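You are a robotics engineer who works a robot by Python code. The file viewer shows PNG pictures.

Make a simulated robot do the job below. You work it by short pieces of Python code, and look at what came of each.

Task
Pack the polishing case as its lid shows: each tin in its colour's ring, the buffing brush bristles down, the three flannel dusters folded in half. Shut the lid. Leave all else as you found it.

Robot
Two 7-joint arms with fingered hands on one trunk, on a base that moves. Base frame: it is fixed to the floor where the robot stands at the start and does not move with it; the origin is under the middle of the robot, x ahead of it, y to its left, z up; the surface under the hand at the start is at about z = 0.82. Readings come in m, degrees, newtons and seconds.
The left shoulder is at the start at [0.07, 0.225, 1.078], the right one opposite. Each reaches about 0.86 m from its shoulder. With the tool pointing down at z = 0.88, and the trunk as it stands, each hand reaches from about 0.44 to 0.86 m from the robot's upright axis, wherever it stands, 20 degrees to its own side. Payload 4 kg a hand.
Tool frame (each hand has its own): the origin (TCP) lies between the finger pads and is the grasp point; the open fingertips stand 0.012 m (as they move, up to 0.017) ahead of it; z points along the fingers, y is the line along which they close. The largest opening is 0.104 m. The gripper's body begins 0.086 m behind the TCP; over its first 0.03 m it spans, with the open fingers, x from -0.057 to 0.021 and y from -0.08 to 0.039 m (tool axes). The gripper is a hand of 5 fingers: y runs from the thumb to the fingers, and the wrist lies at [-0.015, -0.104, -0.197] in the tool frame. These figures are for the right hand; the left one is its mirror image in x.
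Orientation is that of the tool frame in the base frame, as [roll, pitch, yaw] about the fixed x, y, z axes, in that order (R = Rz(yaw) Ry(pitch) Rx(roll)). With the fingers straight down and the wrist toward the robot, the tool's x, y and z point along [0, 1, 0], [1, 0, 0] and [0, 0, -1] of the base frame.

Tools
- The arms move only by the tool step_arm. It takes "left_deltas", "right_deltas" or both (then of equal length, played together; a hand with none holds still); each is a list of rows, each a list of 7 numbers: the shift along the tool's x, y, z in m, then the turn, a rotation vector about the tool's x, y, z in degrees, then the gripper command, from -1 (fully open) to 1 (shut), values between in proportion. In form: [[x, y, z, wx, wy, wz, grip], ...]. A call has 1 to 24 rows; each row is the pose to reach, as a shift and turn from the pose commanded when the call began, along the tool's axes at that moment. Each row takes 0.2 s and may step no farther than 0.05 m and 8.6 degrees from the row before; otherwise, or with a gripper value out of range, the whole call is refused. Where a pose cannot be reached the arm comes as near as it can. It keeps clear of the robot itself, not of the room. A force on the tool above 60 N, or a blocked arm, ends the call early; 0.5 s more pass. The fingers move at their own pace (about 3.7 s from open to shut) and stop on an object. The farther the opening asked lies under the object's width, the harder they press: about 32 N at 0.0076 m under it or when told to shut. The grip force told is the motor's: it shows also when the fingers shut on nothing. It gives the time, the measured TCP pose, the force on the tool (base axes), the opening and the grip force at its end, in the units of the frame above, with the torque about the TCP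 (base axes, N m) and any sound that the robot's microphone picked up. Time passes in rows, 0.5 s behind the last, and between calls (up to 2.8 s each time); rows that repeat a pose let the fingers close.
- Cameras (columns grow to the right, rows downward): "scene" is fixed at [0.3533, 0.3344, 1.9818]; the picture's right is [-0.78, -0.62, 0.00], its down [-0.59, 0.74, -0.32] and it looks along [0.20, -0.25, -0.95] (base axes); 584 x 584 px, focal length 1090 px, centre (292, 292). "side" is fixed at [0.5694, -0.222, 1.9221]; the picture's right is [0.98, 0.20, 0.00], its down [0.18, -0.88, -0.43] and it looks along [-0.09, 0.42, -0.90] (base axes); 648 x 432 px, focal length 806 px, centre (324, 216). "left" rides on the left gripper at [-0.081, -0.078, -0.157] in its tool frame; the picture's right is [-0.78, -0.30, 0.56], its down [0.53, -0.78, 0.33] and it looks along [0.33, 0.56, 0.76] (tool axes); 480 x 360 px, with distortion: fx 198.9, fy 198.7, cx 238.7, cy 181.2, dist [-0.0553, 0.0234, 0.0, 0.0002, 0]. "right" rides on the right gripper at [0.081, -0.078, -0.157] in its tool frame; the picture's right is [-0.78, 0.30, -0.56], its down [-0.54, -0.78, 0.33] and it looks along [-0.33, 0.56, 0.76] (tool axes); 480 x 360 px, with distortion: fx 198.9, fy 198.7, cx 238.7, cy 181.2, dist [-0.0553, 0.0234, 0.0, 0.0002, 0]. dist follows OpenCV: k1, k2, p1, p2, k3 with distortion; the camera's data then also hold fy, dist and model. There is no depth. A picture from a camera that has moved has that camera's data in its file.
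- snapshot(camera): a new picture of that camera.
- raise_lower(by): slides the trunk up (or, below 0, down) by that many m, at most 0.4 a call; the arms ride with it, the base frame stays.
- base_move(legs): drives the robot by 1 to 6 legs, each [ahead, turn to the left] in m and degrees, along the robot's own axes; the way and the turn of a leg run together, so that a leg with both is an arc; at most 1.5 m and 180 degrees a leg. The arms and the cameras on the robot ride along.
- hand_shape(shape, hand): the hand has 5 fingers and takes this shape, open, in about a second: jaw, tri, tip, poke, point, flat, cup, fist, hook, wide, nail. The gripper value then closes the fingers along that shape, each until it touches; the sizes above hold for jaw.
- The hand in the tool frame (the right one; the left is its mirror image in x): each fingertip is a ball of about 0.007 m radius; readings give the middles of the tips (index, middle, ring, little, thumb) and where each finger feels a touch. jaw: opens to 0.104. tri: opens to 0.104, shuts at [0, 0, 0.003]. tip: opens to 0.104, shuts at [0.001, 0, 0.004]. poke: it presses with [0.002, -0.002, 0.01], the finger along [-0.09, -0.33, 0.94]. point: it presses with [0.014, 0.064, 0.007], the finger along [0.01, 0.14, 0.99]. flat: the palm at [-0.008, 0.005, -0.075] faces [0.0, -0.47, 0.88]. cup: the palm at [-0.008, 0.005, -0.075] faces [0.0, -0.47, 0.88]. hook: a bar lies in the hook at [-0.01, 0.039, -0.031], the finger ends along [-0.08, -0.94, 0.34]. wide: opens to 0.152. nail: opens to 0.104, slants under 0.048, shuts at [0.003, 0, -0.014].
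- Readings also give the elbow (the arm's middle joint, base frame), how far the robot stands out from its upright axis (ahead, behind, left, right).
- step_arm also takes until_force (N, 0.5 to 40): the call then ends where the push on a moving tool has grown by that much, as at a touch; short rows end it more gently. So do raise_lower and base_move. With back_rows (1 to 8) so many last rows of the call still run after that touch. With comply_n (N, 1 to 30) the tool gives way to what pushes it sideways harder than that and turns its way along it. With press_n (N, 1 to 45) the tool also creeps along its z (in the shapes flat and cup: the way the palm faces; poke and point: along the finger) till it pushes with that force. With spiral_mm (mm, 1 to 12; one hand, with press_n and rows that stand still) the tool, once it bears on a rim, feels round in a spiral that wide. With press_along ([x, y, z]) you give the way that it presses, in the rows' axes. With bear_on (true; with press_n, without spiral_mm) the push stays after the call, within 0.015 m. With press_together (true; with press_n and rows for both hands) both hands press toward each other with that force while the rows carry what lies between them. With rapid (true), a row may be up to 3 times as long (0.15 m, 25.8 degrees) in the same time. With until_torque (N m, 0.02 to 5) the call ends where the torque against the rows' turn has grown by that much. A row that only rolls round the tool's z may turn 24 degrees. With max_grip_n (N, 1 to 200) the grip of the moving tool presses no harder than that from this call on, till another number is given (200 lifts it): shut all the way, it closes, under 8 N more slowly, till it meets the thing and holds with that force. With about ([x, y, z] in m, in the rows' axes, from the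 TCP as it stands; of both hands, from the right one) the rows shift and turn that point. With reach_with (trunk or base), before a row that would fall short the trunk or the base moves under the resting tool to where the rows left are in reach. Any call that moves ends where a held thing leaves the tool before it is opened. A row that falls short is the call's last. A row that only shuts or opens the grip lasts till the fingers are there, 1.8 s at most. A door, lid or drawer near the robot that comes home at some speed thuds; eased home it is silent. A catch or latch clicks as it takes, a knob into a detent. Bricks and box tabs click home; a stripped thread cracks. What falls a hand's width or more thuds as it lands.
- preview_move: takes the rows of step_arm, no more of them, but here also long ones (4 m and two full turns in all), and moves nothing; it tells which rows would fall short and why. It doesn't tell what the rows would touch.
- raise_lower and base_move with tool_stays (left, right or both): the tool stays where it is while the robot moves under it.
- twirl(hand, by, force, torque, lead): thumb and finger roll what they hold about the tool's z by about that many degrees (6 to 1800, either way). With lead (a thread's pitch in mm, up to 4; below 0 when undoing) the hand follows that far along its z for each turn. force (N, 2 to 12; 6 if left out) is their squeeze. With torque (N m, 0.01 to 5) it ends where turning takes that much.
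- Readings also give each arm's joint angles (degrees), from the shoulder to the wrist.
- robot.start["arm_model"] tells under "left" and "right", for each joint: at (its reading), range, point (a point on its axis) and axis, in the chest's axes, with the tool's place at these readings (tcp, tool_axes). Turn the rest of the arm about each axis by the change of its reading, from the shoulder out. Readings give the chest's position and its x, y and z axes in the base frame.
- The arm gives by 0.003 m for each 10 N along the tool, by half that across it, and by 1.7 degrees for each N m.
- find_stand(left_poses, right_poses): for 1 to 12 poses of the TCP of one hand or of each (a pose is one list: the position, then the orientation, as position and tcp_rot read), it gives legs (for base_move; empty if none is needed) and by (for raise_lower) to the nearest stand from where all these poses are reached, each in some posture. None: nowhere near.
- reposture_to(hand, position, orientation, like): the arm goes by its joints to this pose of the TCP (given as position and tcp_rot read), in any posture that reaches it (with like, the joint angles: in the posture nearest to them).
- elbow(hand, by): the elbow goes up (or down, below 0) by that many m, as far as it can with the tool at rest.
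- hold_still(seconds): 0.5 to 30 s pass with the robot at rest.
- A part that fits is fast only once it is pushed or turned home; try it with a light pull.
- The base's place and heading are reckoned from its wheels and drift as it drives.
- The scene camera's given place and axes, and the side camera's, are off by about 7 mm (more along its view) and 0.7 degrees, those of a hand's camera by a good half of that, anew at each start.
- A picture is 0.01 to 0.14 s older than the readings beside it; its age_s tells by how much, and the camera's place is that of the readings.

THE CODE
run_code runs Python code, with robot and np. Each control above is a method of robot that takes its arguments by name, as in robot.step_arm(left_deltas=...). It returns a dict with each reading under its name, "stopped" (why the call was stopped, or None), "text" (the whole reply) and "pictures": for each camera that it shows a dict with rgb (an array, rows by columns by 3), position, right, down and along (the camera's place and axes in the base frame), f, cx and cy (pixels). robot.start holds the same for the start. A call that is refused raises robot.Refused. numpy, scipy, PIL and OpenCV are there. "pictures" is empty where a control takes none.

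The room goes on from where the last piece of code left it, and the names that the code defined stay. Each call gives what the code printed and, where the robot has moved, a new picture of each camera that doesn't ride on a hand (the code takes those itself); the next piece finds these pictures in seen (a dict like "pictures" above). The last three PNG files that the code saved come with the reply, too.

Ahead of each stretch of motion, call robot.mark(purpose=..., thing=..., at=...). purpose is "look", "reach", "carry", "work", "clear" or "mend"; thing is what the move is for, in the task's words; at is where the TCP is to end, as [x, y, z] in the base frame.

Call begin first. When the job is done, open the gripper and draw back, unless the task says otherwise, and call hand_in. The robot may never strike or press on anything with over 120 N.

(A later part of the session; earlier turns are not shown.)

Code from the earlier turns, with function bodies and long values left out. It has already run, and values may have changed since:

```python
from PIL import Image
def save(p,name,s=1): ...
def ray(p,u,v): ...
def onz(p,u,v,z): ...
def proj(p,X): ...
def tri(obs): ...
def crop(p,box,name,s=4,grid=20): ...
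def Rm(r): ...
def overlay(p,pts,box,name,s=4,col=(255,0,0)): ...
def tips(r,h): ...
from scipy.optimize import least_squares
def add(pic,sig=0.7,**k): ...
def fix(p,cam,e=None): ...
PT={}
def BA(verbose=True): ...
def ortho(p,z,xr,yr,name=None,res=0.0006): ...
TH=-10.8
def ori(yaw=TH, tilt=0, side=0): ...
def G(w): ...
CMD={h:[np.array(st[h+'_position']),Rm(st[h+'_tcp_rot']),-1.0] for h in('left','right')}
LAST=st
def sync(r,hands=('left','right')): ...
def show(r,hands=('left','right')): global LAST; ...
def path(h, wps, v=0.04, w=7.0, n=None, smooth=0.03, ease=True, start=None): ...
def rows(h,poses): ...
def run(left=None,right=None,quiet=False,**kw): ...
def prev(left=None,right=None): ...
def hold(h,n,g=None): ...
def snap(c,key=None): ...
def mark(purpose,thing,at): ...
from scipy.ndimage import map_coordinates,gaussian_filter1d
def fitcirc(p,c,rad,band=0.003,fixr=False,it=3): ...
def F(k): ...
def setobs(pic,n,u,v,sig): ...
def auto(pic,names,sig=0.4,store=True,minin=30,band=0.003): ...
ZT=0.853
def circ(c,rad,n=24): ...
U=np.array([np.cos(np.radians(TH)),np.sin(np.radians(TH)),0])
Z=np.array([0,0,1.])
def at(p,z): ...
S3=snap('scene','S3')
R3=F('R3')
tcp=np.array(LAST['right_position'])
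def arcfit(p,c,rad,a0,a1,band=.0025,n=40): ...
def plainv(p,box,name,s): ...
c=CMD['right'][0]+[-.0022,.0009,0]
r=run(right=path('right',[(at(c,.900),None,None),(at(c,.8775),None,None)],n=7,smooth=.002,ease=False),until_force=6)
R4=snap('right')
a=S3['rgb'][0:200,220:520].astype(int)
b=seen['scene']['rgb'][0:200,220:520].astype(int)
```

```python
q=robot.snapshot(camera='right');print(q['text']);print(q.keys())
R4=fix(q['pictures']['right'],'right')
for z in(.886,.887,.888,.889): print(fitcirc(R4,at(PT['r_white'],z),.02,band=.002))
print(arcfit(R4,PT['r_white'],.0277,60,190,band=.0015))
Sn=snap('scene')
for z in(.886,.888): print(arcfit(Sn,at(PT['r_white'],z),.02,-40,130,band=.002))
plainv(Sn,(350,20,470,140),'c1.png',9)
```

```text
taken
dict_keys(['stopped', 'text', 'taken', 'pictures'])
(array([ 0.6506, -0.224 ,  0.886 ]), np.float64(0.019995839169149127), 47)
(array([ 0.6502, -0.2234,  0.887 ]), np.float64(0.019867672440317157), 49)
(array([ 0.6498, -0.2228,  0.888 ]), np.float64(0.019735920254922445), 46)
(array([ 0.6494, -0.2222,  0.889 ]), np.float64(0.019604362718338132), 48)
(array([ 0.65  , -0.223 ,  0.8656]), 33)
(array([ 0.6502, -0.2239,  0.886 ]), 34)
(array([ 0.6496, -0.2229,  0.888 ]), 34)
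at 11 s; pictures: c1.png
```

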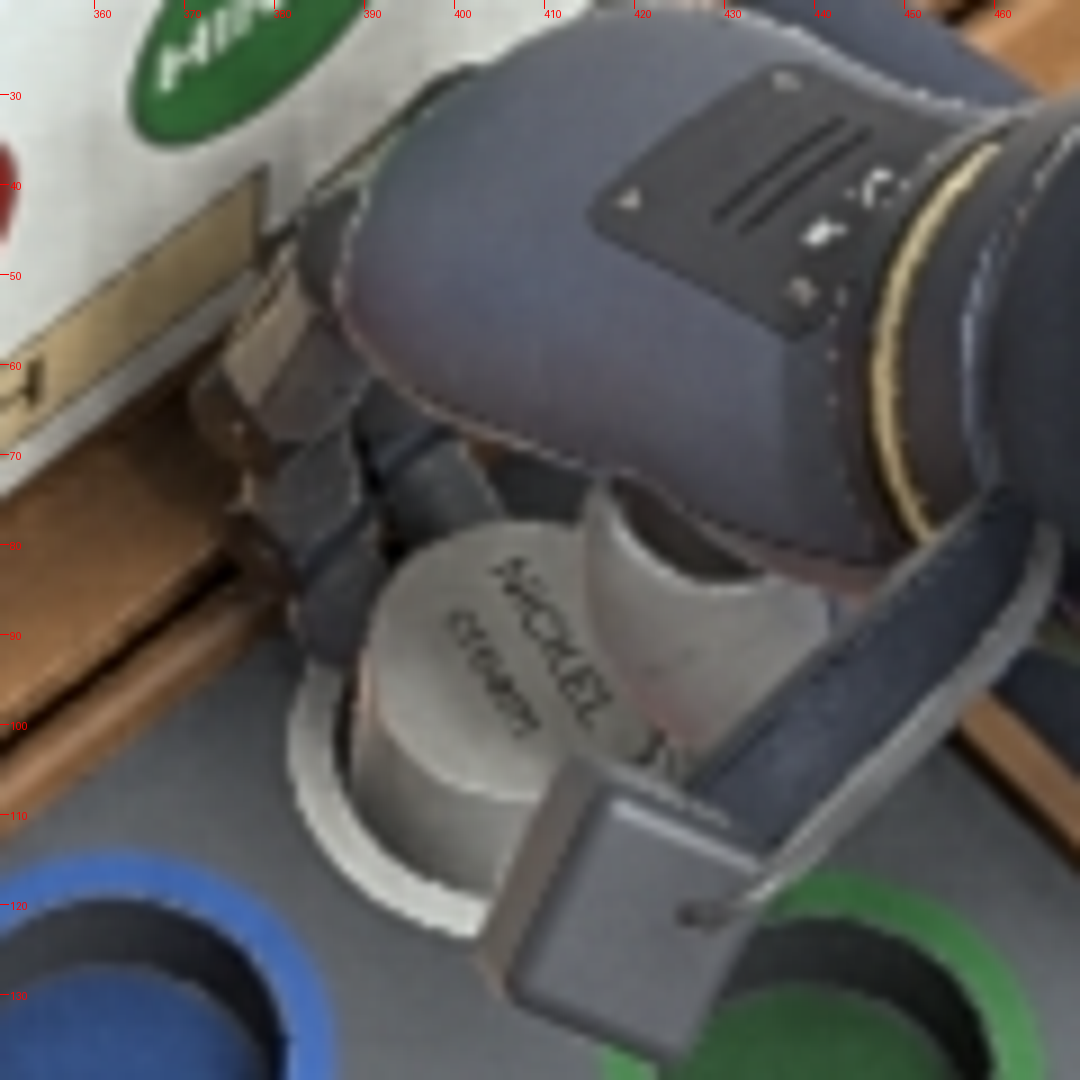

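```python
c=CMD['right'][0].copy();CMD['right'][2]=G(.03)
mark('clear','white tin',at(c-.05*U,.94))
pp=[(c,ori(),G(.045))]*2
pp+=path('right',[(at(c,.905),ori(),G(.045)),(at(c-.05*U,.94),None,G(.056))],start=pp[-1],n=6,smooth=.01)
r=run(right=pp)
R5=snap('right','R5');Sn=snap('scene')
for z in(.880,.882,.884): print(fitcirc(R5,at(PT['r_white'],z),.02,band=.002),fitcirc(Sn,at(PT['r_white'],z),.02,band=.002))
save(R5,'c1.png',2)
```

```text
t 13.7 stopped None
right [0.5977, -0.2136, 0.9393] [-179.7, 0.0, 79.5] F [-1.0, -1.0, -1.2] w 0.0559 gf 0.1 q [85.8, 46.5, -74.0, 103.6, -123.2, 87.6, -116.0] elb [0.311, -0.451, 1.066]
(array([ 0.6507, -0.2236,  0.88  ]), np.float64(0.021421839507792504), 12) (array([ 0.65  , -0.2248,  0.88  ]), np.float64(0.02044305207223342), 12)
(array([ 0.652 , -0.2261,  0.882 ]), np.float64(0.02058829407858388), 47) (array([ 0.6494, -0.2236,  0.882 ]), np.float64(0.02040109756584984), 13)
(array([ 0.6509, -0.2251,  0.884 ]), np.float64(0.02039626051385955), 48) (array([ 0.65  , -0.2251,  0.884 ]), np.float64(0.020136234338333298), 47)
at 14 s; pictures: scene, side, c1.png
```

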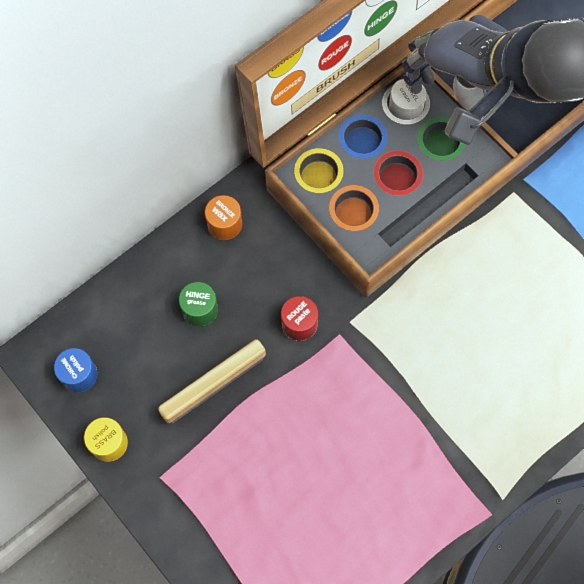

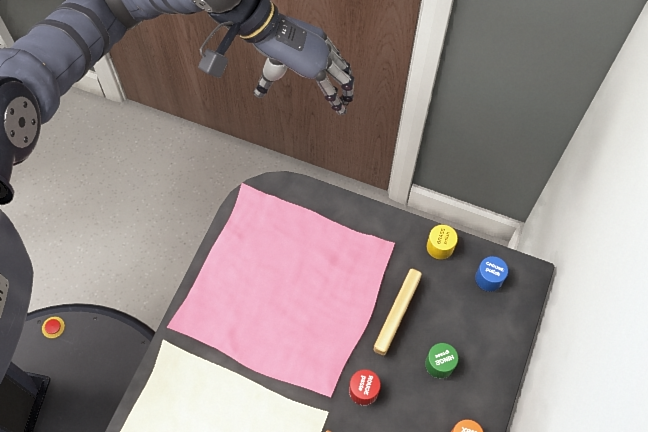

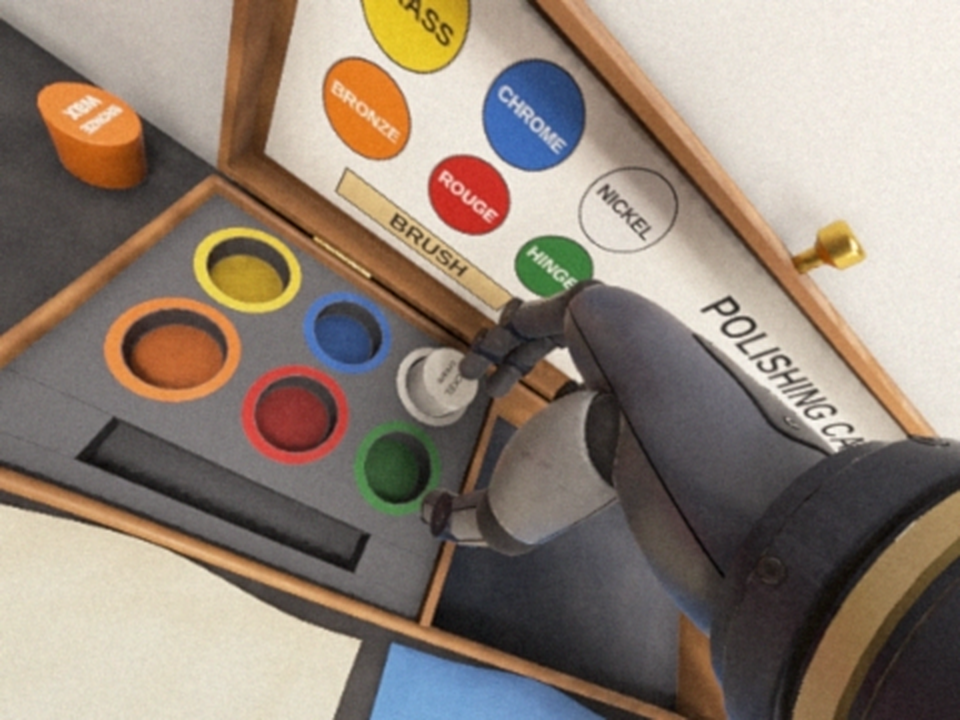

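```python
a=fitcirc(R5,at(PT['r_white'],.885),.02,band=.002)[0];b=fitcirc(Sn,at(PT['r_white'],.885),.02,band=.002)[0]
print(a,b,tri([(R5,*proj(R5,a)[0]),(Sn,*proj(Sn,b)[0])]))
plainv(R5,(180,155,260,225),'c1.png',12)
plainv(Sn,(370,60,450,135),'c2.png',12)
ortho(R5,.868,(.42,.76),(-.6,.0),'c3.png',0.0005)
```

```text
[ 0.6504 -0.2246  0.885 ] [ 0.6497 -0.2246  0.885 ] (array([ 0.6491, -0.2235,  0.8873]), [0.0, 0.0])
at 14 s; pictures: c1.png, c2.png, c3.png
```

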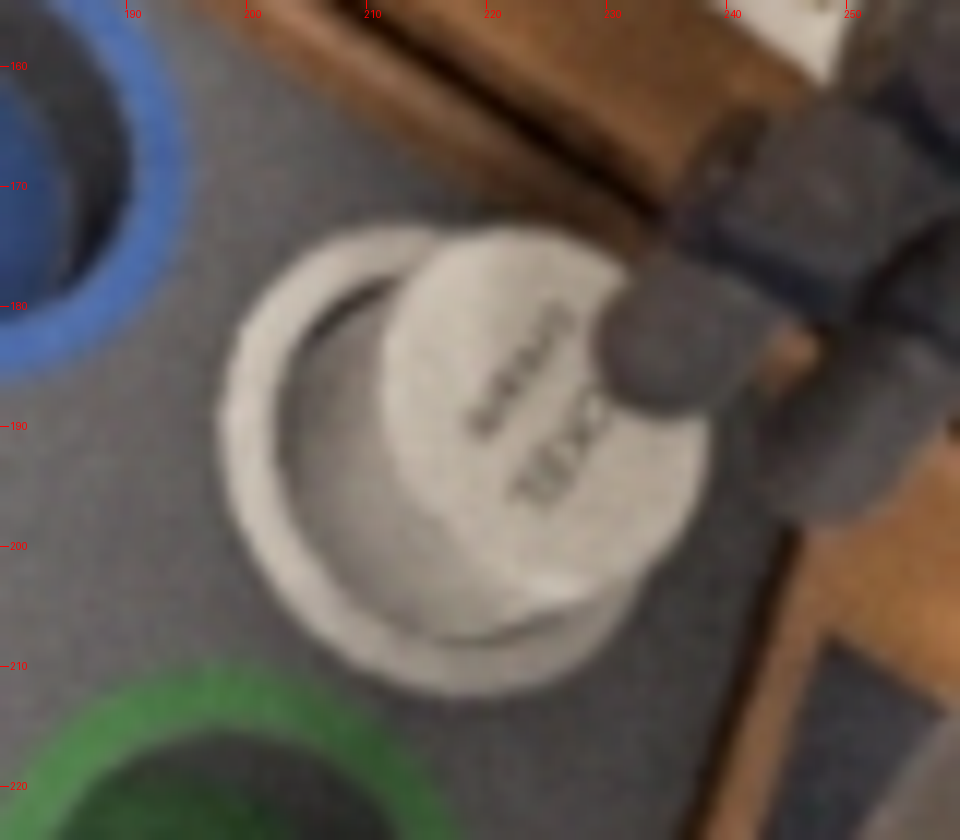

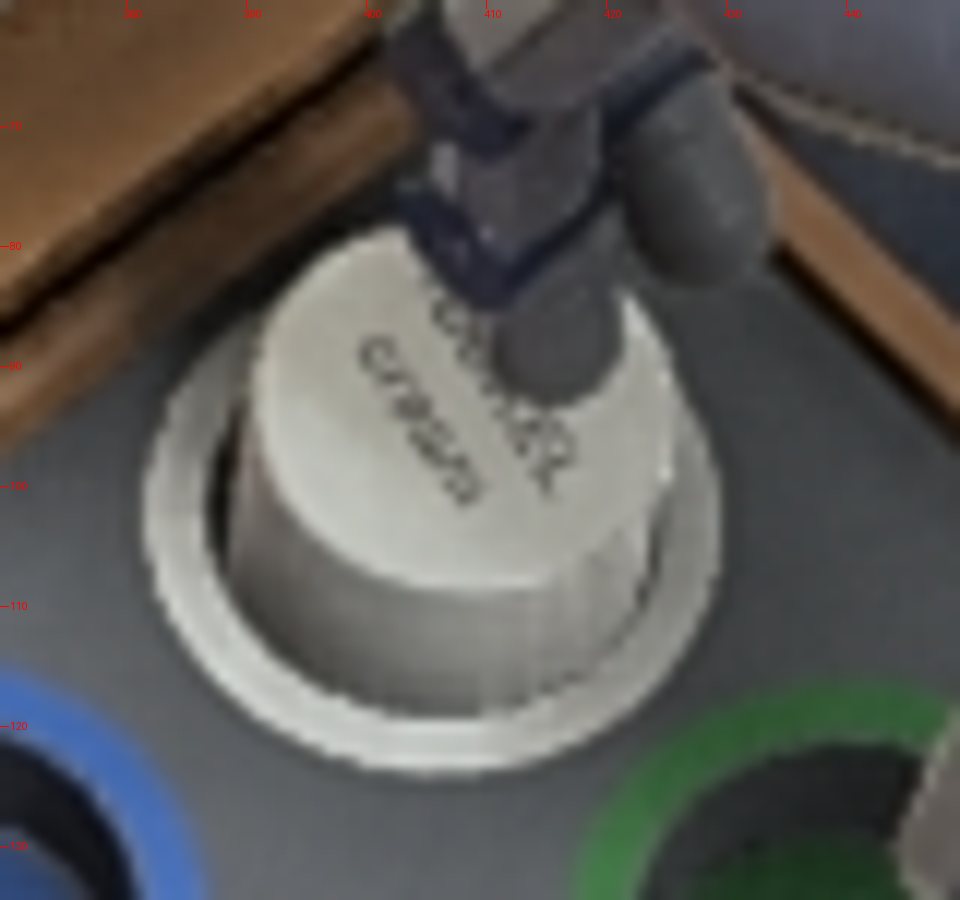

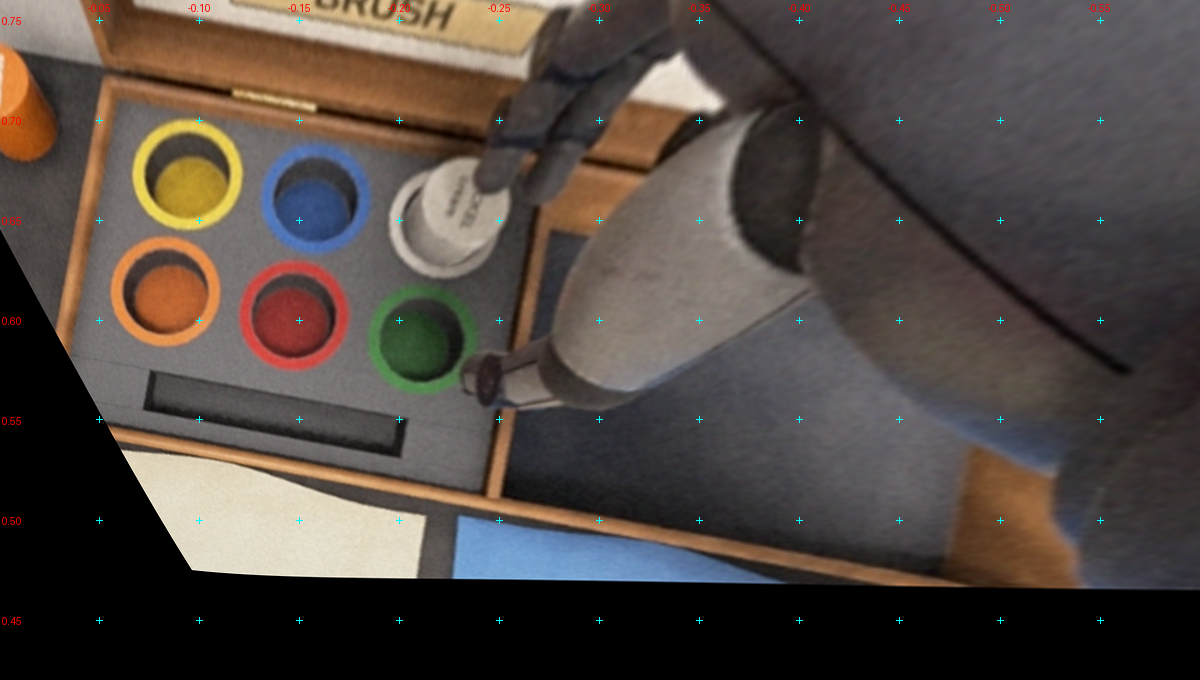

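```python
R3=F('R3')
for d in(.014,.016,.018,.020,.022):
    print(d)
    for nm,p,k,a0,a1 in[('R3',R3,'r_red',-150,60),('R3',R3,'r_yellow',-60,110),('R5',R5,'r_yellow',-70,90),('R5',R5,'r_red',-120,50),('S',Sn,'r_yellow',-120,20),('S',Sn,'r_red',-130,10)]:
        c=PT[k]-d*Z;a=np.radians(np.linspace(a0,a1,12));rs=np.arange(.014,.025,.0001)
        Pts=c+np.stack([np.outer(np.cos(a),rs),np.outer(np.sin(a),rs),np.zeros((12,len(rs)))],-1)
        uv=proj(p,Pts.reshape(-1,3))-.5;img=p['rgb'].astype(float)
        v=np.stack([map_coordinates(img[...,j],[uv[:,1],uv[:,0]],order=1) for j in range(3)],-1).reshape(12,-1,3)
        sat=v[...,0]-v[...,2];g=-gaussian_filter1d(sat,4,axis=1,order=1)
        print('  ',nm,k,np.round(rs[g.argmax(1)]*1000,1))
plainv(R3,(70,205,170,300),'c1.png',10)
```

```text
0.014
   R3 r_red [14.9 18.7 19.4 19.1 19.1 19.  19.  19.1 19.4 19.4 19.4 19.6]
   R3 r_yellow [19.2 18.8 18.3 18.3 18.2 17.9 17.7 18.1 18.1 18.3 18.5 18.7]
   R5 r_yellow [18.9 19.2 18.  18.  17.6 18.1 17.6 17.5 17.3 17.8 18.2 18.4]
   R5 r_red [17.8 18.9 19.  19.1 18.7 18.3 18.2 17.5 18.  18.7 18.9 19.2]
   S r_yellow [17.5 18.3 18.1 18.3 18.2 17.6 17.7 18.2 18.  18.5 18.6 19. ]
   S r_red [19.2 18.6 18.2 18.  17.7 17.4 17.8 18.  18.  18.5 18.8 19.3]
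0.016
   R3 r_red [14.9 18.9 19.6 19.4 19.4 19.4 19.4 19.5 19.8 19.7 19.6 19.8]
   R3 r_yellow [19.5 19.3 19.1 19.  19.1 18.9 18.7 19.1 19.  19.1 19.1 19. ]
   R5 r_yellow [18.7 19.8 19.2 19.4 19.3 19.3 18.9 18.6 18.8 18.8 18.7 18.9]
   R5 r_red [17.8 19.2 19.4 19.7 19.3 18.8 18.9 18.2 18.7 19.3 19.3 19.7]
   S r_yellow [17.9 18.8 18.8 18.9 19.1 18.5 18.6 19.  19.  19.1 19.5 19.5]
   S r_red [19.5 19.6 19.1 18.9 18.6 18.3 18.8 19.  18.9 18.9 19.4 19.4]
0.018
   R3 r_red [14.9 19.3 19.7 19.7 19.8 19.7 19.7 19.9 20.1 19.9 19.8 20. ]
   R3 r_yellow [19.6 19.9 20.  19.7 19.8 20.  19.8 20.  19.8 19.9 19.6 19.6]
   R5 r_yellow [18.7 20.2 19.7 20.  20.4 20.4 20.1 19.8 19.9 19.8 19.3 19.2]
   R5 r_red [18.7 19.5 19.7 20.2 19.8 19.4 19.6 18.9 19.4 19.8 19.9 19.8]
   S r_yellow [17.6 19.5 19.6 19.7 20.2 19.5 19.6 19.6 19.9 19.9 19.8 19.9]
   S r_red [19.8 20.1 20.  19.7 19.6 19.3 19.8 19.9 19.9 19.7 19.9 19.4]
0.02
   R3 r_red [15.  19.5 19.9 20.1 20.1 20.1 20.1 20.2 20.4 20.2 20.  20.1]
   R3 r_yellow [19.9 20.4 20.8 20.6 20.8 21.  20.8 20.8 20.8 20.5 20.1 19.9]
   R5 r_yellow [18.8 20.6 20.5 20.7 21.4 21.3 21.4 20.9 20.6 20.5 20.1 19.7]
   R5 r_red [18.6 19.5 19.7 20.7 20.3 20.2 20.3 19.7 20.3 20.2 20.4 20.1]
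   S r_yellow [17.5 19.8 20.4 20.6 21.2 20.5 20.6 20.5 20.7 20.4 20.4 20. ]
   S r_red [20.  20.5 20.6 20.6 20.6 20.3 20.7 20.9 20.8 20.6 20.4 19.8]
0.022
   R3 r_red [15.  19.7 20.2 20.3 20.4 20.4 20.4 20.6 20.7 20.5 20.2 20.1]
   R3 r_yellow [19.9 21.  21.3 21.4 21.9 22.1 21.8 21.8 21.7 21.1 20.7 19.7]
   R5 r_yellow [18.9 20.9 21.7 21.7 22.4 22.3 22.7 22.1 21.3 21.6 20.7 19.2]
   R5 r_red [18.3 19.7 20.  21.2 20.8 21.1 21.  20.4 21.1 20.7 21.  20.5]
   S r_yellow [17.6 20.  20.9 21.6 22.1 21.5 21.5 21.4 21.4 21.1 20.9 20. ]
   S r_red [20.1 21.2 21.3 21.6 21.6 21.3 21.7 21.8 21.3 21.3 20.8 20. ]
at 14 s; pictures: c1.png
```

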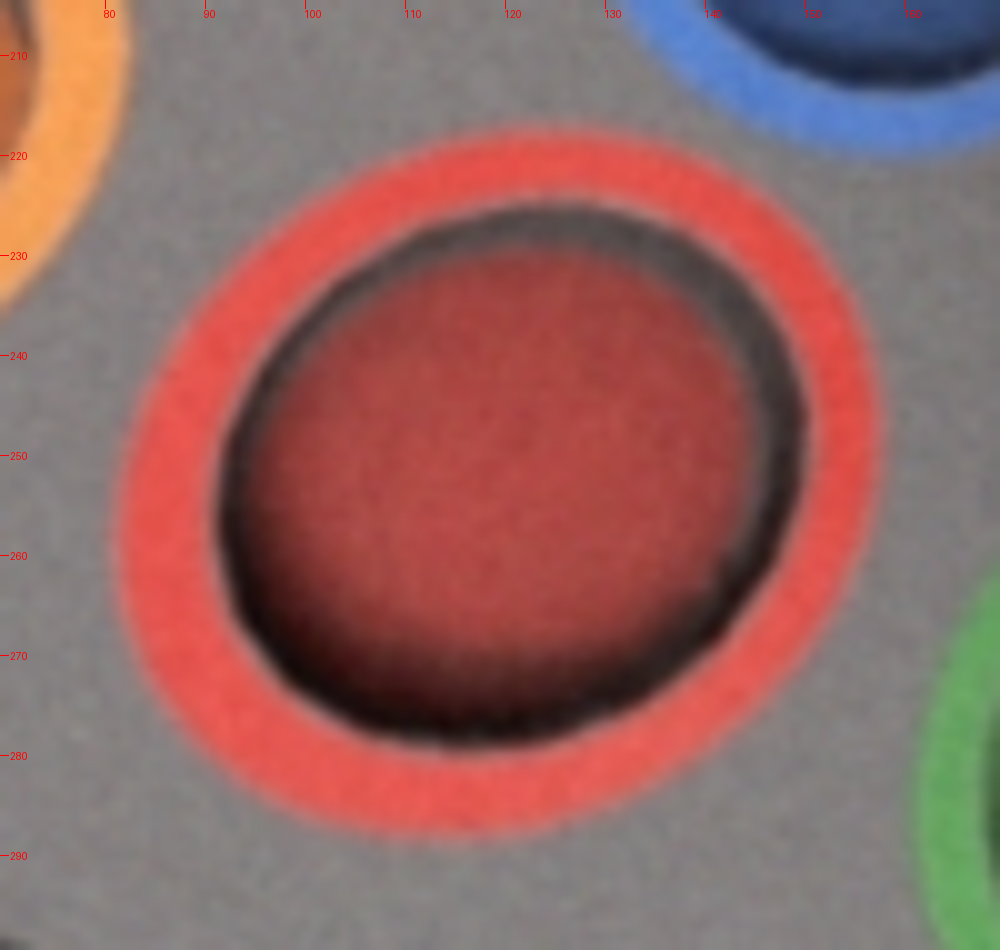

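```python
def hd(y): return np.array([np.cos(np.radians(y)),np.sin(np.radians(y)),0])
def grip_tin(h,name,vias,yaw,off=.002,w=.056,go=True):
    g=at(PT['t_'+name]-off*hd(yaw),ZT)
    pp=path(h,vias+[(at(g,.90),ori(yaw),G(w)),(g,None,None)],v=.04,smooth=.02)
    pp+=[(g,pp[-1][1],G(.03))]*2
    if not go: return prev(**{h:pp})
    mark('reach',name+' tin',g)
    return run(**{h:pp},max_grip_n=12)
q=grip_tin('right','green',[([.625,0,.935],ori(0),None)],8,go=False)
if 'every row is in reach' in q['text']:
    r=grip_tin('right','green',[([.625,0,.935],ori(0),None)],8)
    p=snap('right');plainv(p,(160,130,300,270),'c1.png',6)
```

```text
every row is in reach
right fingertips at the last pose, as now bent (base frame): [[0.713, 0.121, 0.849], [0.716, 0.103, 0.849], [0.677, 0.081, 0.909], [0.676, 0.07, 0.915], [0.644, 0.102, 0.85]]
t 18.0 stopped None
right [0.6801, 0.1071, 0.8524] [-179.7, -0.3, 97.9] F [-1.5, 0.1, 0.6] w 0.0365 gf 12.2 q [84.5, -5.6, -85.3, 51.9, -126.7, 67.5, -124.9] elb [0.395, -0.173, 1.049]
  > right_touch: [[0.0072, 0.0187, 0.0028], [-0.0067, 0.02, 0.0025], -, -, [-0.001, -0.0188, 0.0015]]
at 18 s; pictures: scene, side, c1.png
```

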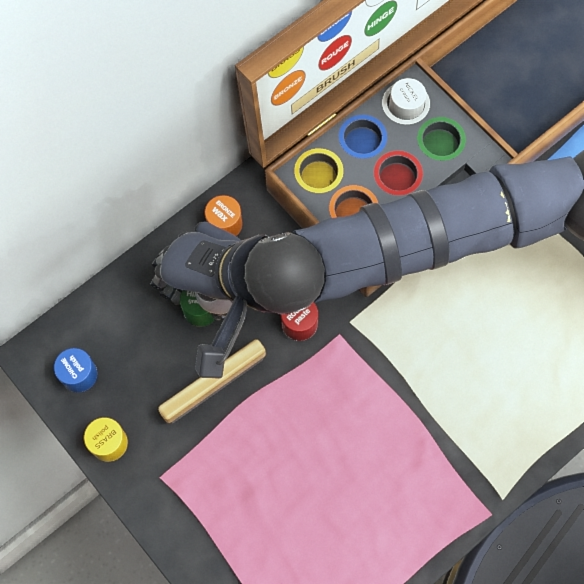

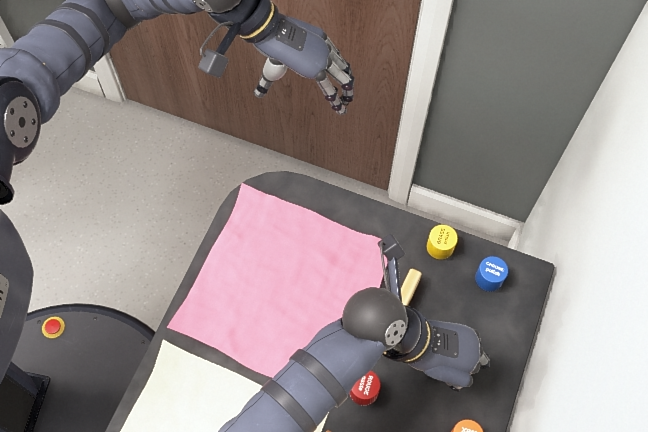

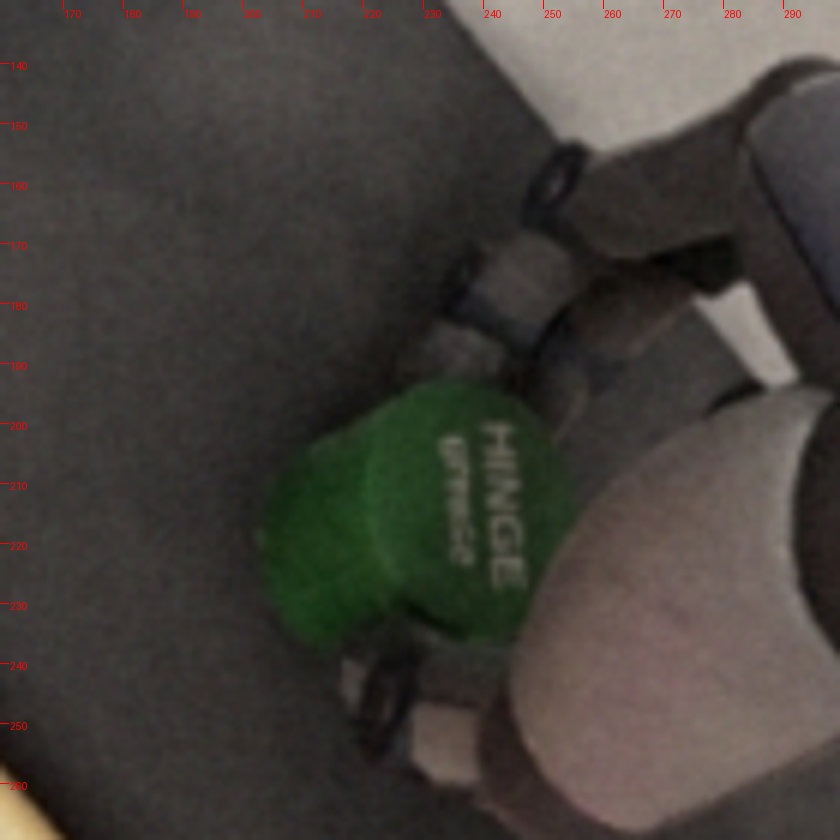

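```python
mark('reach','blue tin',at(PT['t_blue'],ZT))
robot.hand_shape(shape='tri',hand='left')
g=CMD['right'][0].copy();rg=PT['r_green']-0.0022*U
mark('carry','green tin',at(rg,.8815))
pr=path('right',[(at(g,.925),None,None),([.615,-.04,.93],ori(),None),(at(rg,.925),None,None),(at(rg,.905),None,None)],n=17,smooth=.025)
b=PT['t_blue']-.002*U
pl=path('left',[(at(b-.03*U,.94),ori(),G(.056)),(at(b,.895),None,None)],n=17,smooth=.03)
r=run(left=pl,right=pr)
def tinoff(h,ring,verbose=True):
    p=snap(h);tcp=np.array(LAST[h+'_position']);Rt=Rm(LAST[h+'_tcp_rot']);yw=np.degrees(np.arctan2(Rt[1,1],Rt[0,1]))
    a0,a1=(yw+80,yw+185) if h=='right' else (yw-185,yw-80)
    rc=arcfit(p,PT[ring],.0277,a0-10,a1+10,band=.002)
    tb=arcfit(p,tcp+.002*Rt[:,1]-.0318*Z,.02,a0,a1,band=.0018)
    tt=fitcirc(p,tcp+.002*Rt[:,1]+.004*Z,.02,band=.002,fixr=True)
    print('ring',rc,PT[ring],'\nbottom',tb,'top',tt,'\nshift',(rc[0]-tb[0])[:2]*1000)
    box=(170,165,290,270) if h=='right' else (190,165,310,270)
    overlay(p,np.vstack([circ(rc[0],.0277),circ(tb[0],.02)]),box,'c1.png',8)
    return at(rc[0]-tb[0],0)
d=tinoff('right','r_green')
L1=snap('left','L1');auto('L1',['t_blue','t_yellow'],.5);save(L1,'c2.png',2)
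```

```text
t 22.7 stopped None
left [0.7356, 0.2491, 0.8946] [-179.9, 0.0, 79.5] F [0.6, 1.3, 0.2] w 0.0547 gf 0.0 q [67.4, 25.3, -36.2, 62.1, 43.8, -77.6, 6.5] elb [0.356, 0.355, 0.977]
right [0.5895, -0.2122, 0.9039] [-179.5, 0.1, 79.5] F [-0.7, -0.6, 0.2] w 0.0348 gf 11.9 q [89.3, 48.4, -84.9, 106.2, -123.3, 81.1, -110.3] elb [0.304, -0.459, 1.078]
  > right_touch: [[0.0073, 0.0188, 0.0043], [-0.0072, 0.0201, 0.0029], -, -, [-0.0011, -0.0191, 0.0032]]
ring (array([ 0.591 , -0.2118,  0.8656]), 19) [ 0.5909 -0.2119  0.8656] 
bottom (array([ 0.5908, -0.2129,  0.8721]), 39) top (array([ 0.5923, -0.2138,  0.9079]), np.float64(0.020003577604951247), 31) 
shift [0.1381 1.1064]
L1 t_blue [0.7374 0.2484 0.8571] 0.0201 69 d [0.2526 0.2071]
L1 t_yellow [0.6615 0.2837 0.8572] 0.02 68 d [ 1.0025 -0.185 ]
at 23 s; pictures: scene, side, c1.png, c2.png
```

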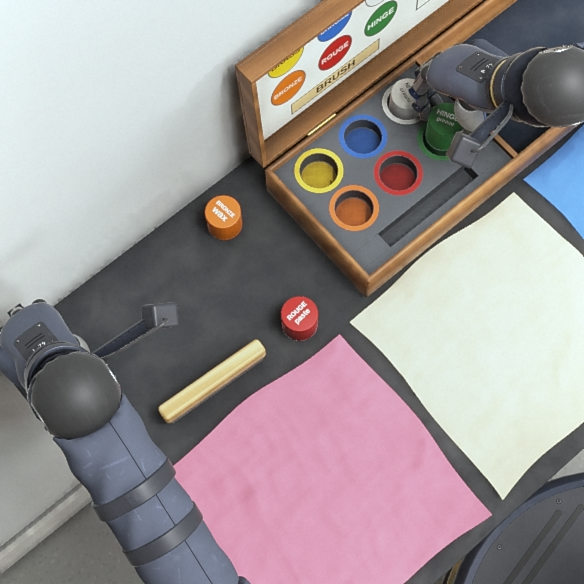

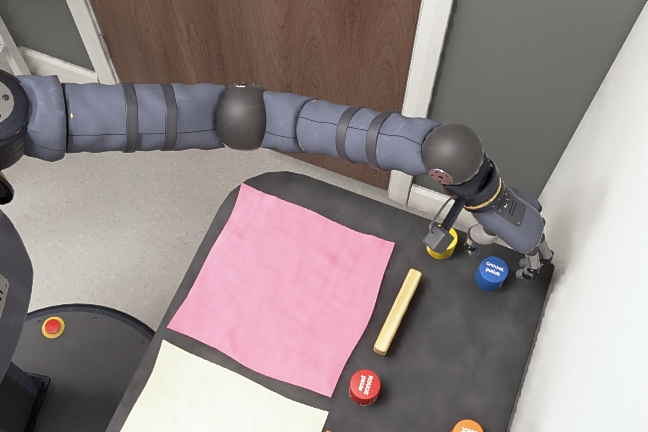

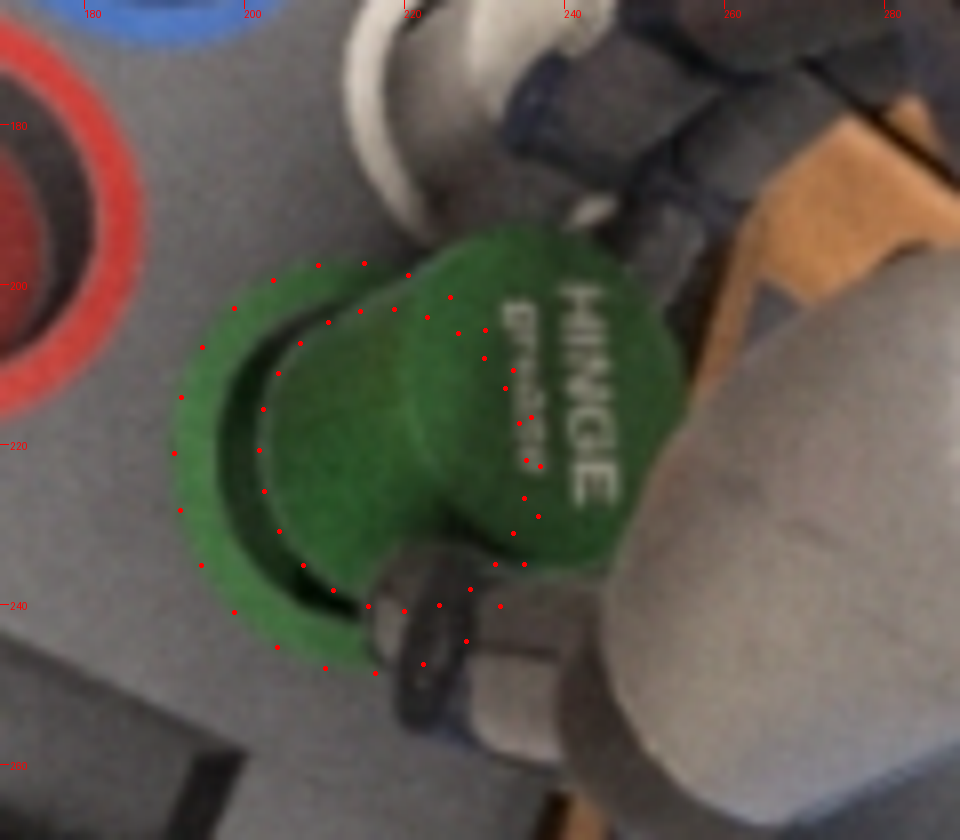

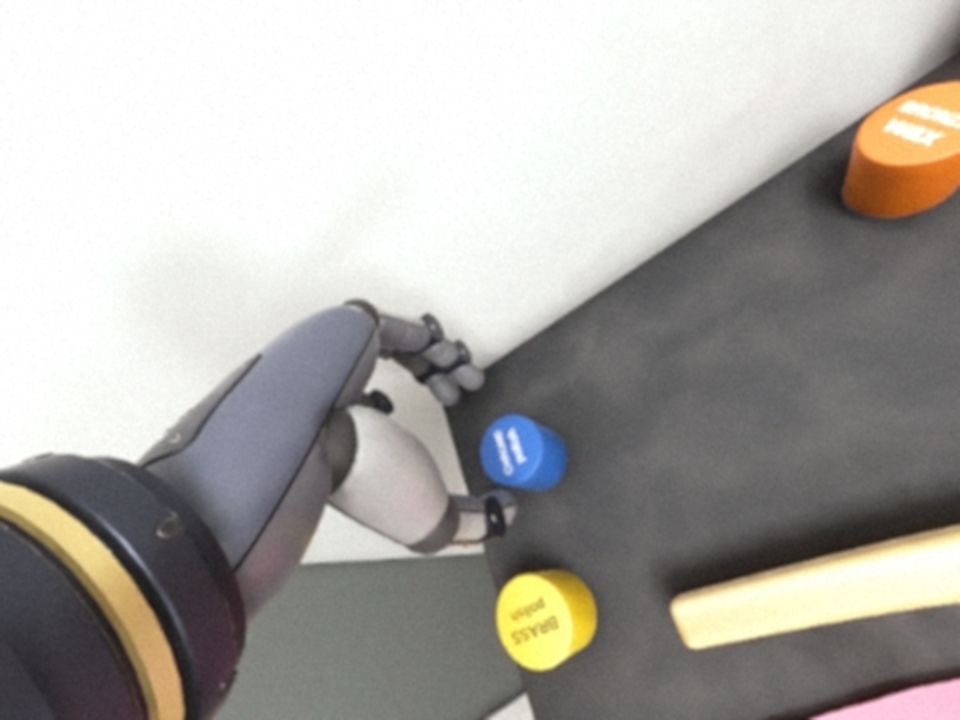

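```python
def seat(h,name,d,z=.8812):
    c=CMD[h][0]+d
    mark('carry',name+' tin',at(c,z))
    return run(**{h:path(h,[(at(c,.901),None,None),(at(c,z),None,None)],n=6,smooth=.002,ease=False)},until_force=8)
def release(h,wps,n=None,w=.045):
    c,R,_=CMD[h];pp=[(c,R,G(w))]*2
    return pp+path(h,[(at(c,.908),None,None)]+wps,start=pp[-1],n=n,smooth=.012)
r=seat('right','green',np.array([0,.0008,0]))
if r['right_position'][2]<.886:
    b=at(PT['t_blue']-.002*U,ZT)
    mark('reach','blue tin',b)
    pr=release('right',[([.56,-.27,.96],None,None),([.47,-.42,1.0],None,G(.056))],n=12)
    pl=path('left',[(b,None,None)],n=6);pl+=[(b,pl[-1][1],G(.03))]*2
    r=run(left=pl,right=pr,max_grip_n=12)
    R6_=snap('right','R6');save(R6_,'c2.png',2)
    plainv(snap('left'),(180,130,320,270),'c1.png',6)
```

```text
t 24.4 stopped None
right [0.5879, -0.2117, 0.8824] [-179.9, 0.0, 79.3] F [-5.2, -1.0, 4.0] w 0.0341 gf 12.0 q [87.0, 48.6, -86.0, 106.8, -126.1, 79.3, -108.5] elb [0.303, -0.459, 1.068]
  > right_touch: [[0.0069, 0.0175, 0.0039], [-0.0064, 0.0183, 0.0028], -, -, [-0.002, -0.0196, 0.0026]]
t 28.5 stopped None
left [0.7352, 0.2485, 0.8532] [-180.0, 0.0, 79.5] F [0.5, -0.5, 1.6] w 0.0346 gf 11.7 q [63.3, 25.3, -36.4, 62.2, 42.8, -73.4, 6.4] elb [0.348, 0.355, 0.9571]
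right [0.4715, -0.4216, 0.9997] [-179.6, 0.0, 79.5] F [0.1, -1.3, 1.1] w 0.0559 gf 0.0 q [95.8, 86.2, -73.3, 115.9, -103.2, 81.9, -140.4] elb [0.11, -0.553, 1.089]
  > left_touch: [[-0.0068, 0.0195, 0.0048], [0.0069, 0.0209, 0.0032], -, -, [-0.0001, -0.0176, 0.0035]]
at 29 s; pictures: scene, side, c2.png, c1.png
```

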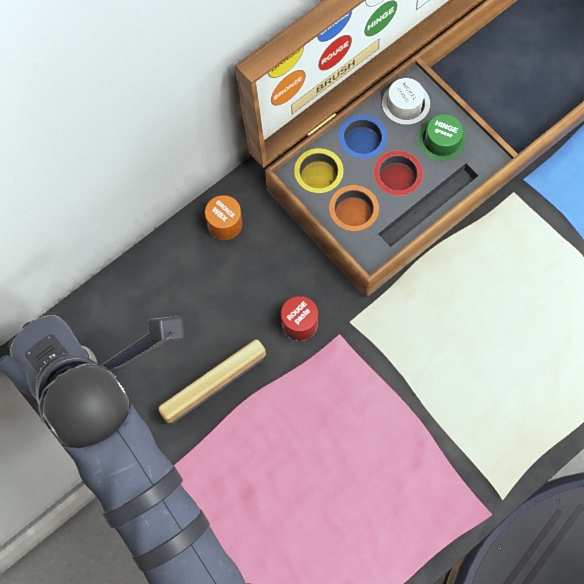

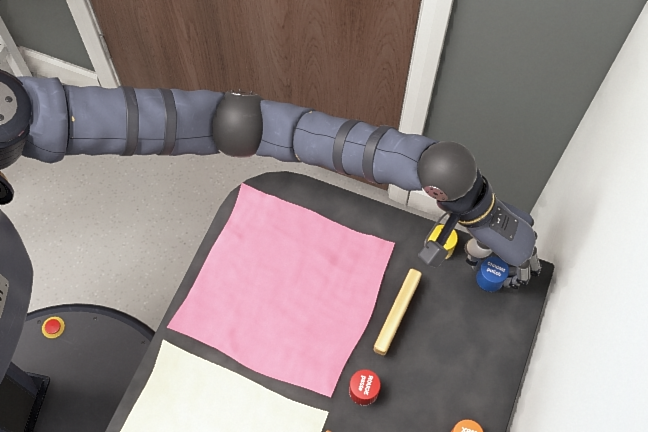

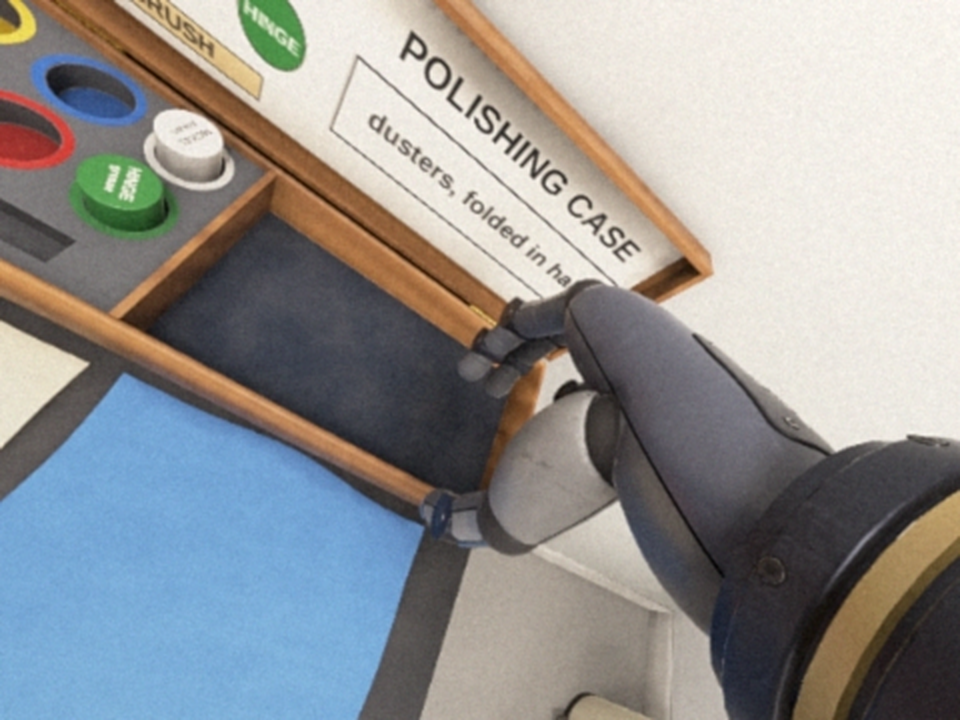

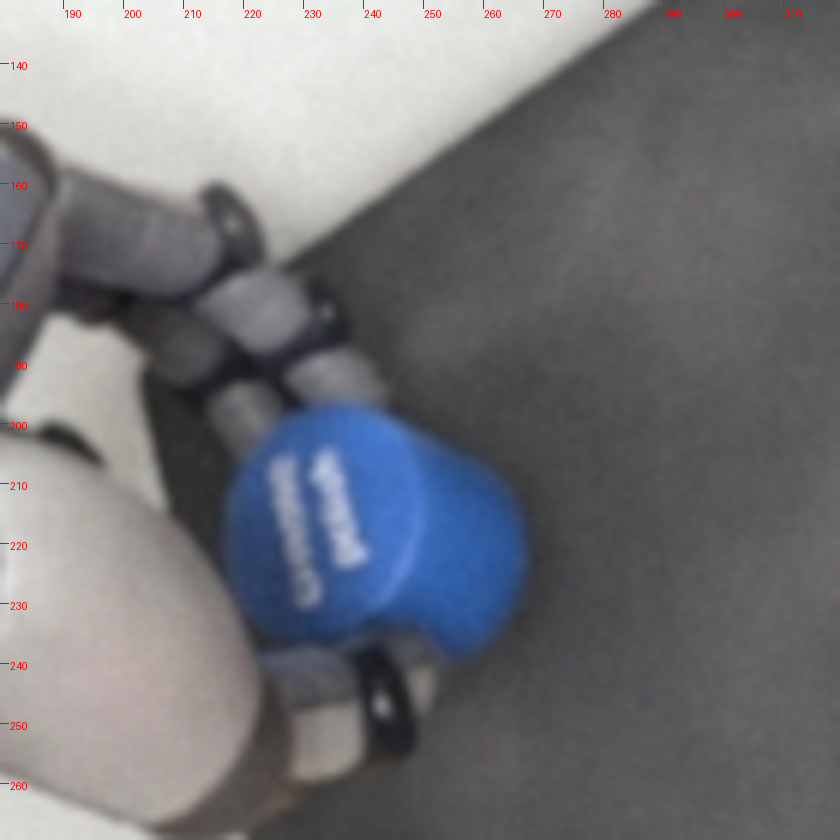

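```python
def carry_tin(h,name,vias,yaw=TH,off=.002,n=None):
    g=CMD[h][0].copy();rg=PT['r_'+name]-off*hd(yaw)
    pp=path(h,[(at(g,.925),None,None)]+vias+[(at(rg-.008*U,.926),ori(yaw),None),(at(rg,.905),None,None)],v=.04,smooth=.022,n=n)
    q=prev(**{h:pp})
    if 'every row is in reach' not in q['text']: return None
    mark('carry',name+' tin',at(rg,.883))
    return run(**{h:pp})
r=carry_tin('left','blue',[([.635,-.02,.932],None,None)])
if r:
    d=tinoff('left','r_blue')
    L2=snap('left','L2');auto('L2',['r_red','r_orange','r_yellow'],.5,minin=40);save(L2,'c2.png',2)
```

```text
every row is in reach
left fingertips at the last pose, as now bent (base frame): [[0.683, -0.171, 0.901], [0.687, -0.153, 0.901], [0.659, -0.132, 0.97], [0.662, -0.12, 0.976], [0.638, -0.153, 0.902]]
t 32.6 stopped None
left [0.6607, -0.1577, 0.9043] [180.0, 0.0, 79.1] F [1.0, -0.2, 1.2] w 0.0346 gf 12.0 q [85.4, -13.4, -74.5, 47.4, 47.6, -74.2, 49.8] elb [0.386, 0.13, 1.058]
  > left_touch: [[-0.0073, 0.0198, 0.0041], [0.0069, 0.0204, 0.0025], -, -, [0.0005, -0.0182, 0.003]]
ring (array([ 0.6623, -0.1572,  0.8656]), 34) [ 0.6622 -0.158   0.8656] 
bottom (array([ 0.663 , -0.1585,  0.8725]), 34) top (array([ 0.6641, -0.1586,  0.9083]), np.float64(0.0199929060129321), 39) 
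shift [-0.7523  1.2861]
L2 r_red [ 0.6037 -0.1463  0.8656] 0.0272 71 d [0.49   0.5805]
L2 r_orange [ 0.6159 -0.0823  0.8657] 0.0274 71 d [ 0.5661 -0.3717]
L2 r_yellow [ 0.6739 -0.0932  0.8656] 0.0275 17 d [-0.4069 -0.1591]
at 33 s; pictures: scene, side, c1.png, c2.png
```

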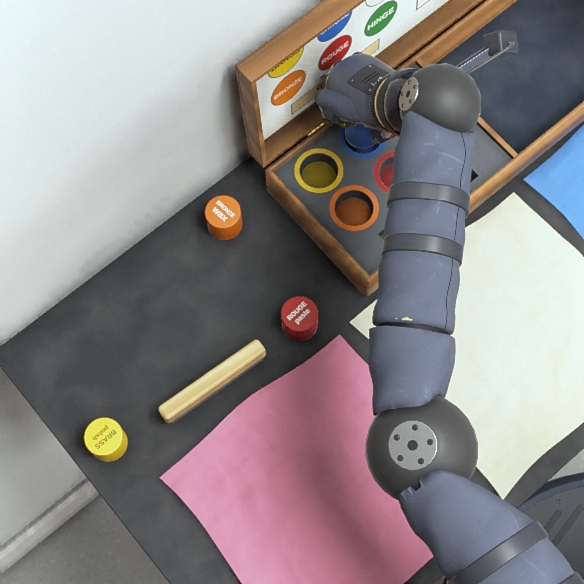

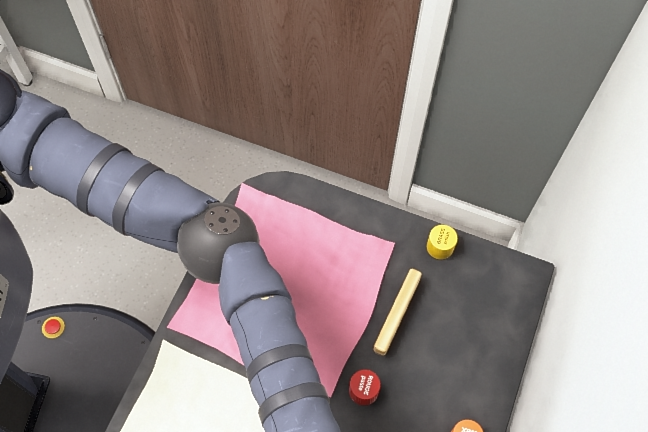

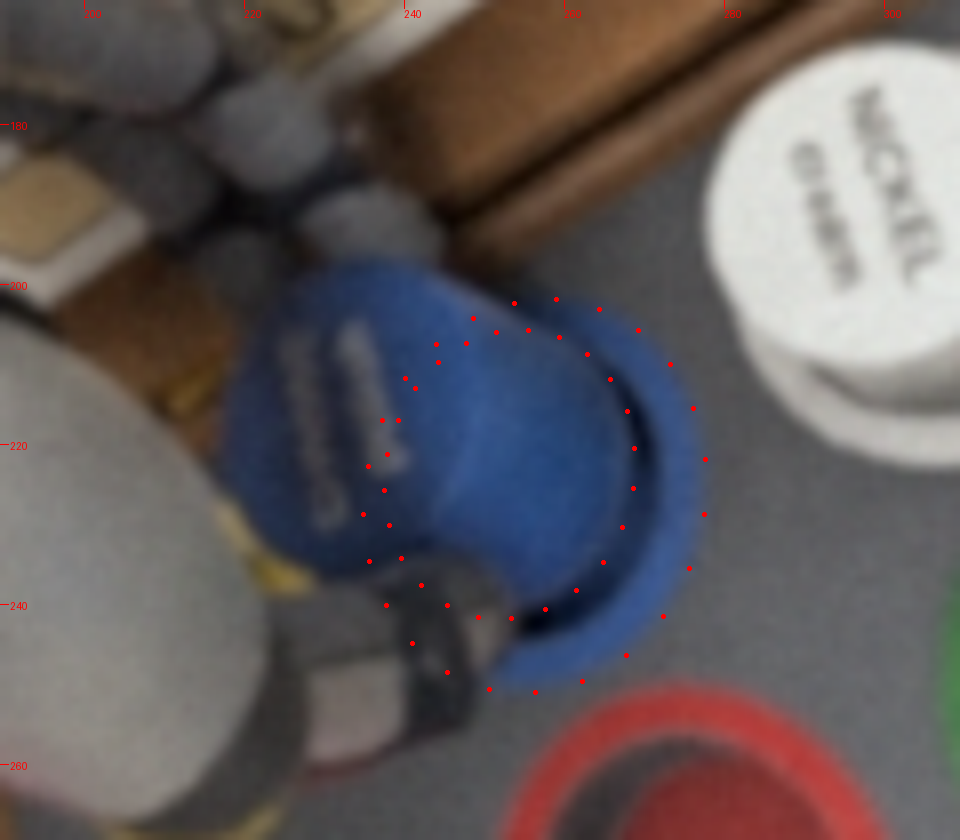

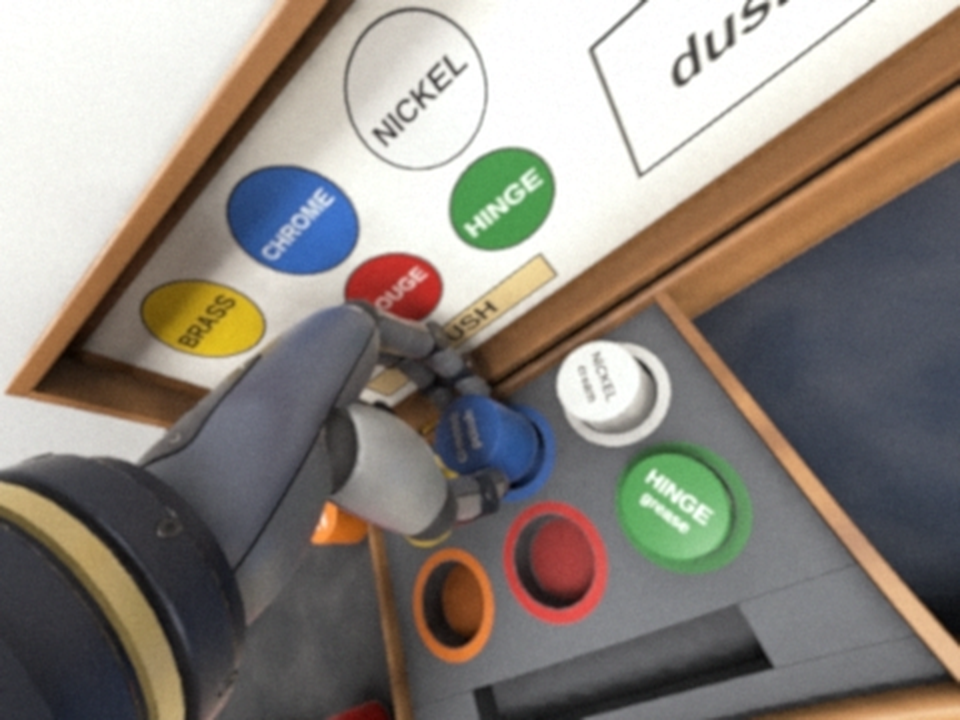

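```python
r=seat('left','blue',np.array([-.0008,.0009,0]),z=.8822)
def rel_and_grip(h,name,vias,yaw,off=.002,n=None):
    g=at(PT['t_'+name]-off*hd(yaw),ZT)
    c,R,_=CMD[h]
    mark('clear','tin',at(c,.91))
    pp=release(h,vias+[(at(g,.90),ori(yaw),G(.056)),(g,None,None)],n=n)
    pp+=[(g,pp[-1][1],G(.03))]*2
    mark('reach',name+' tin',g)
    return run(**{h:pp},max_grip_n=12)
if r['left_position'][2]<.886:
    BA(False);print(PT['t_yellow'])
    r=rel_and_grip('left','yellow',[([.63,-.10,.93],None,G(.056)),([.63,.05,.93],None,None)],TH,n=19)
    plainv(snap('left'),(180,130,320,270),'c1.png',6)
```

```text
t 34.3 stopped None
left [0.6595, -0.157, 0.8831] [179.9, 0.0, 79.1] F [1.3, -1.5, 0.1] w 0.0346 gf 11.9 q [88.4, -12.0, -86.5, 48.3, 56.9, -68.5, 54.6] elb [0.389, 0.137, 1.072]
  > left_touch: [[-0.0071, 0.0199, 0.0038], [0.0064, 0.0203, 0.0031], -, -, [-0.0004, -0.0176, 0.0033]]
[0.6608 0.2839 0.8569]
t 40.9 stopped None
left [0.6591, 0.2846, 0.8529] [179.9, 0.0, 79.1] F [1.2, 0.3, 0.5] w 0.0353 gf 8.0 q [81.1, 51.6, -81.6, 85.0, 68.7, -56.9, 26.7] elb [0.288, 0.471, 1.048]
  > left_touch: [[-0.0076, 0.0203, 0.0036], [0.0064, 0.0198, 0.0034], -, -, [-0.0014, -0.0197, 0.0033]]
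at 41 s; pictures: scene, side, c1.png
```

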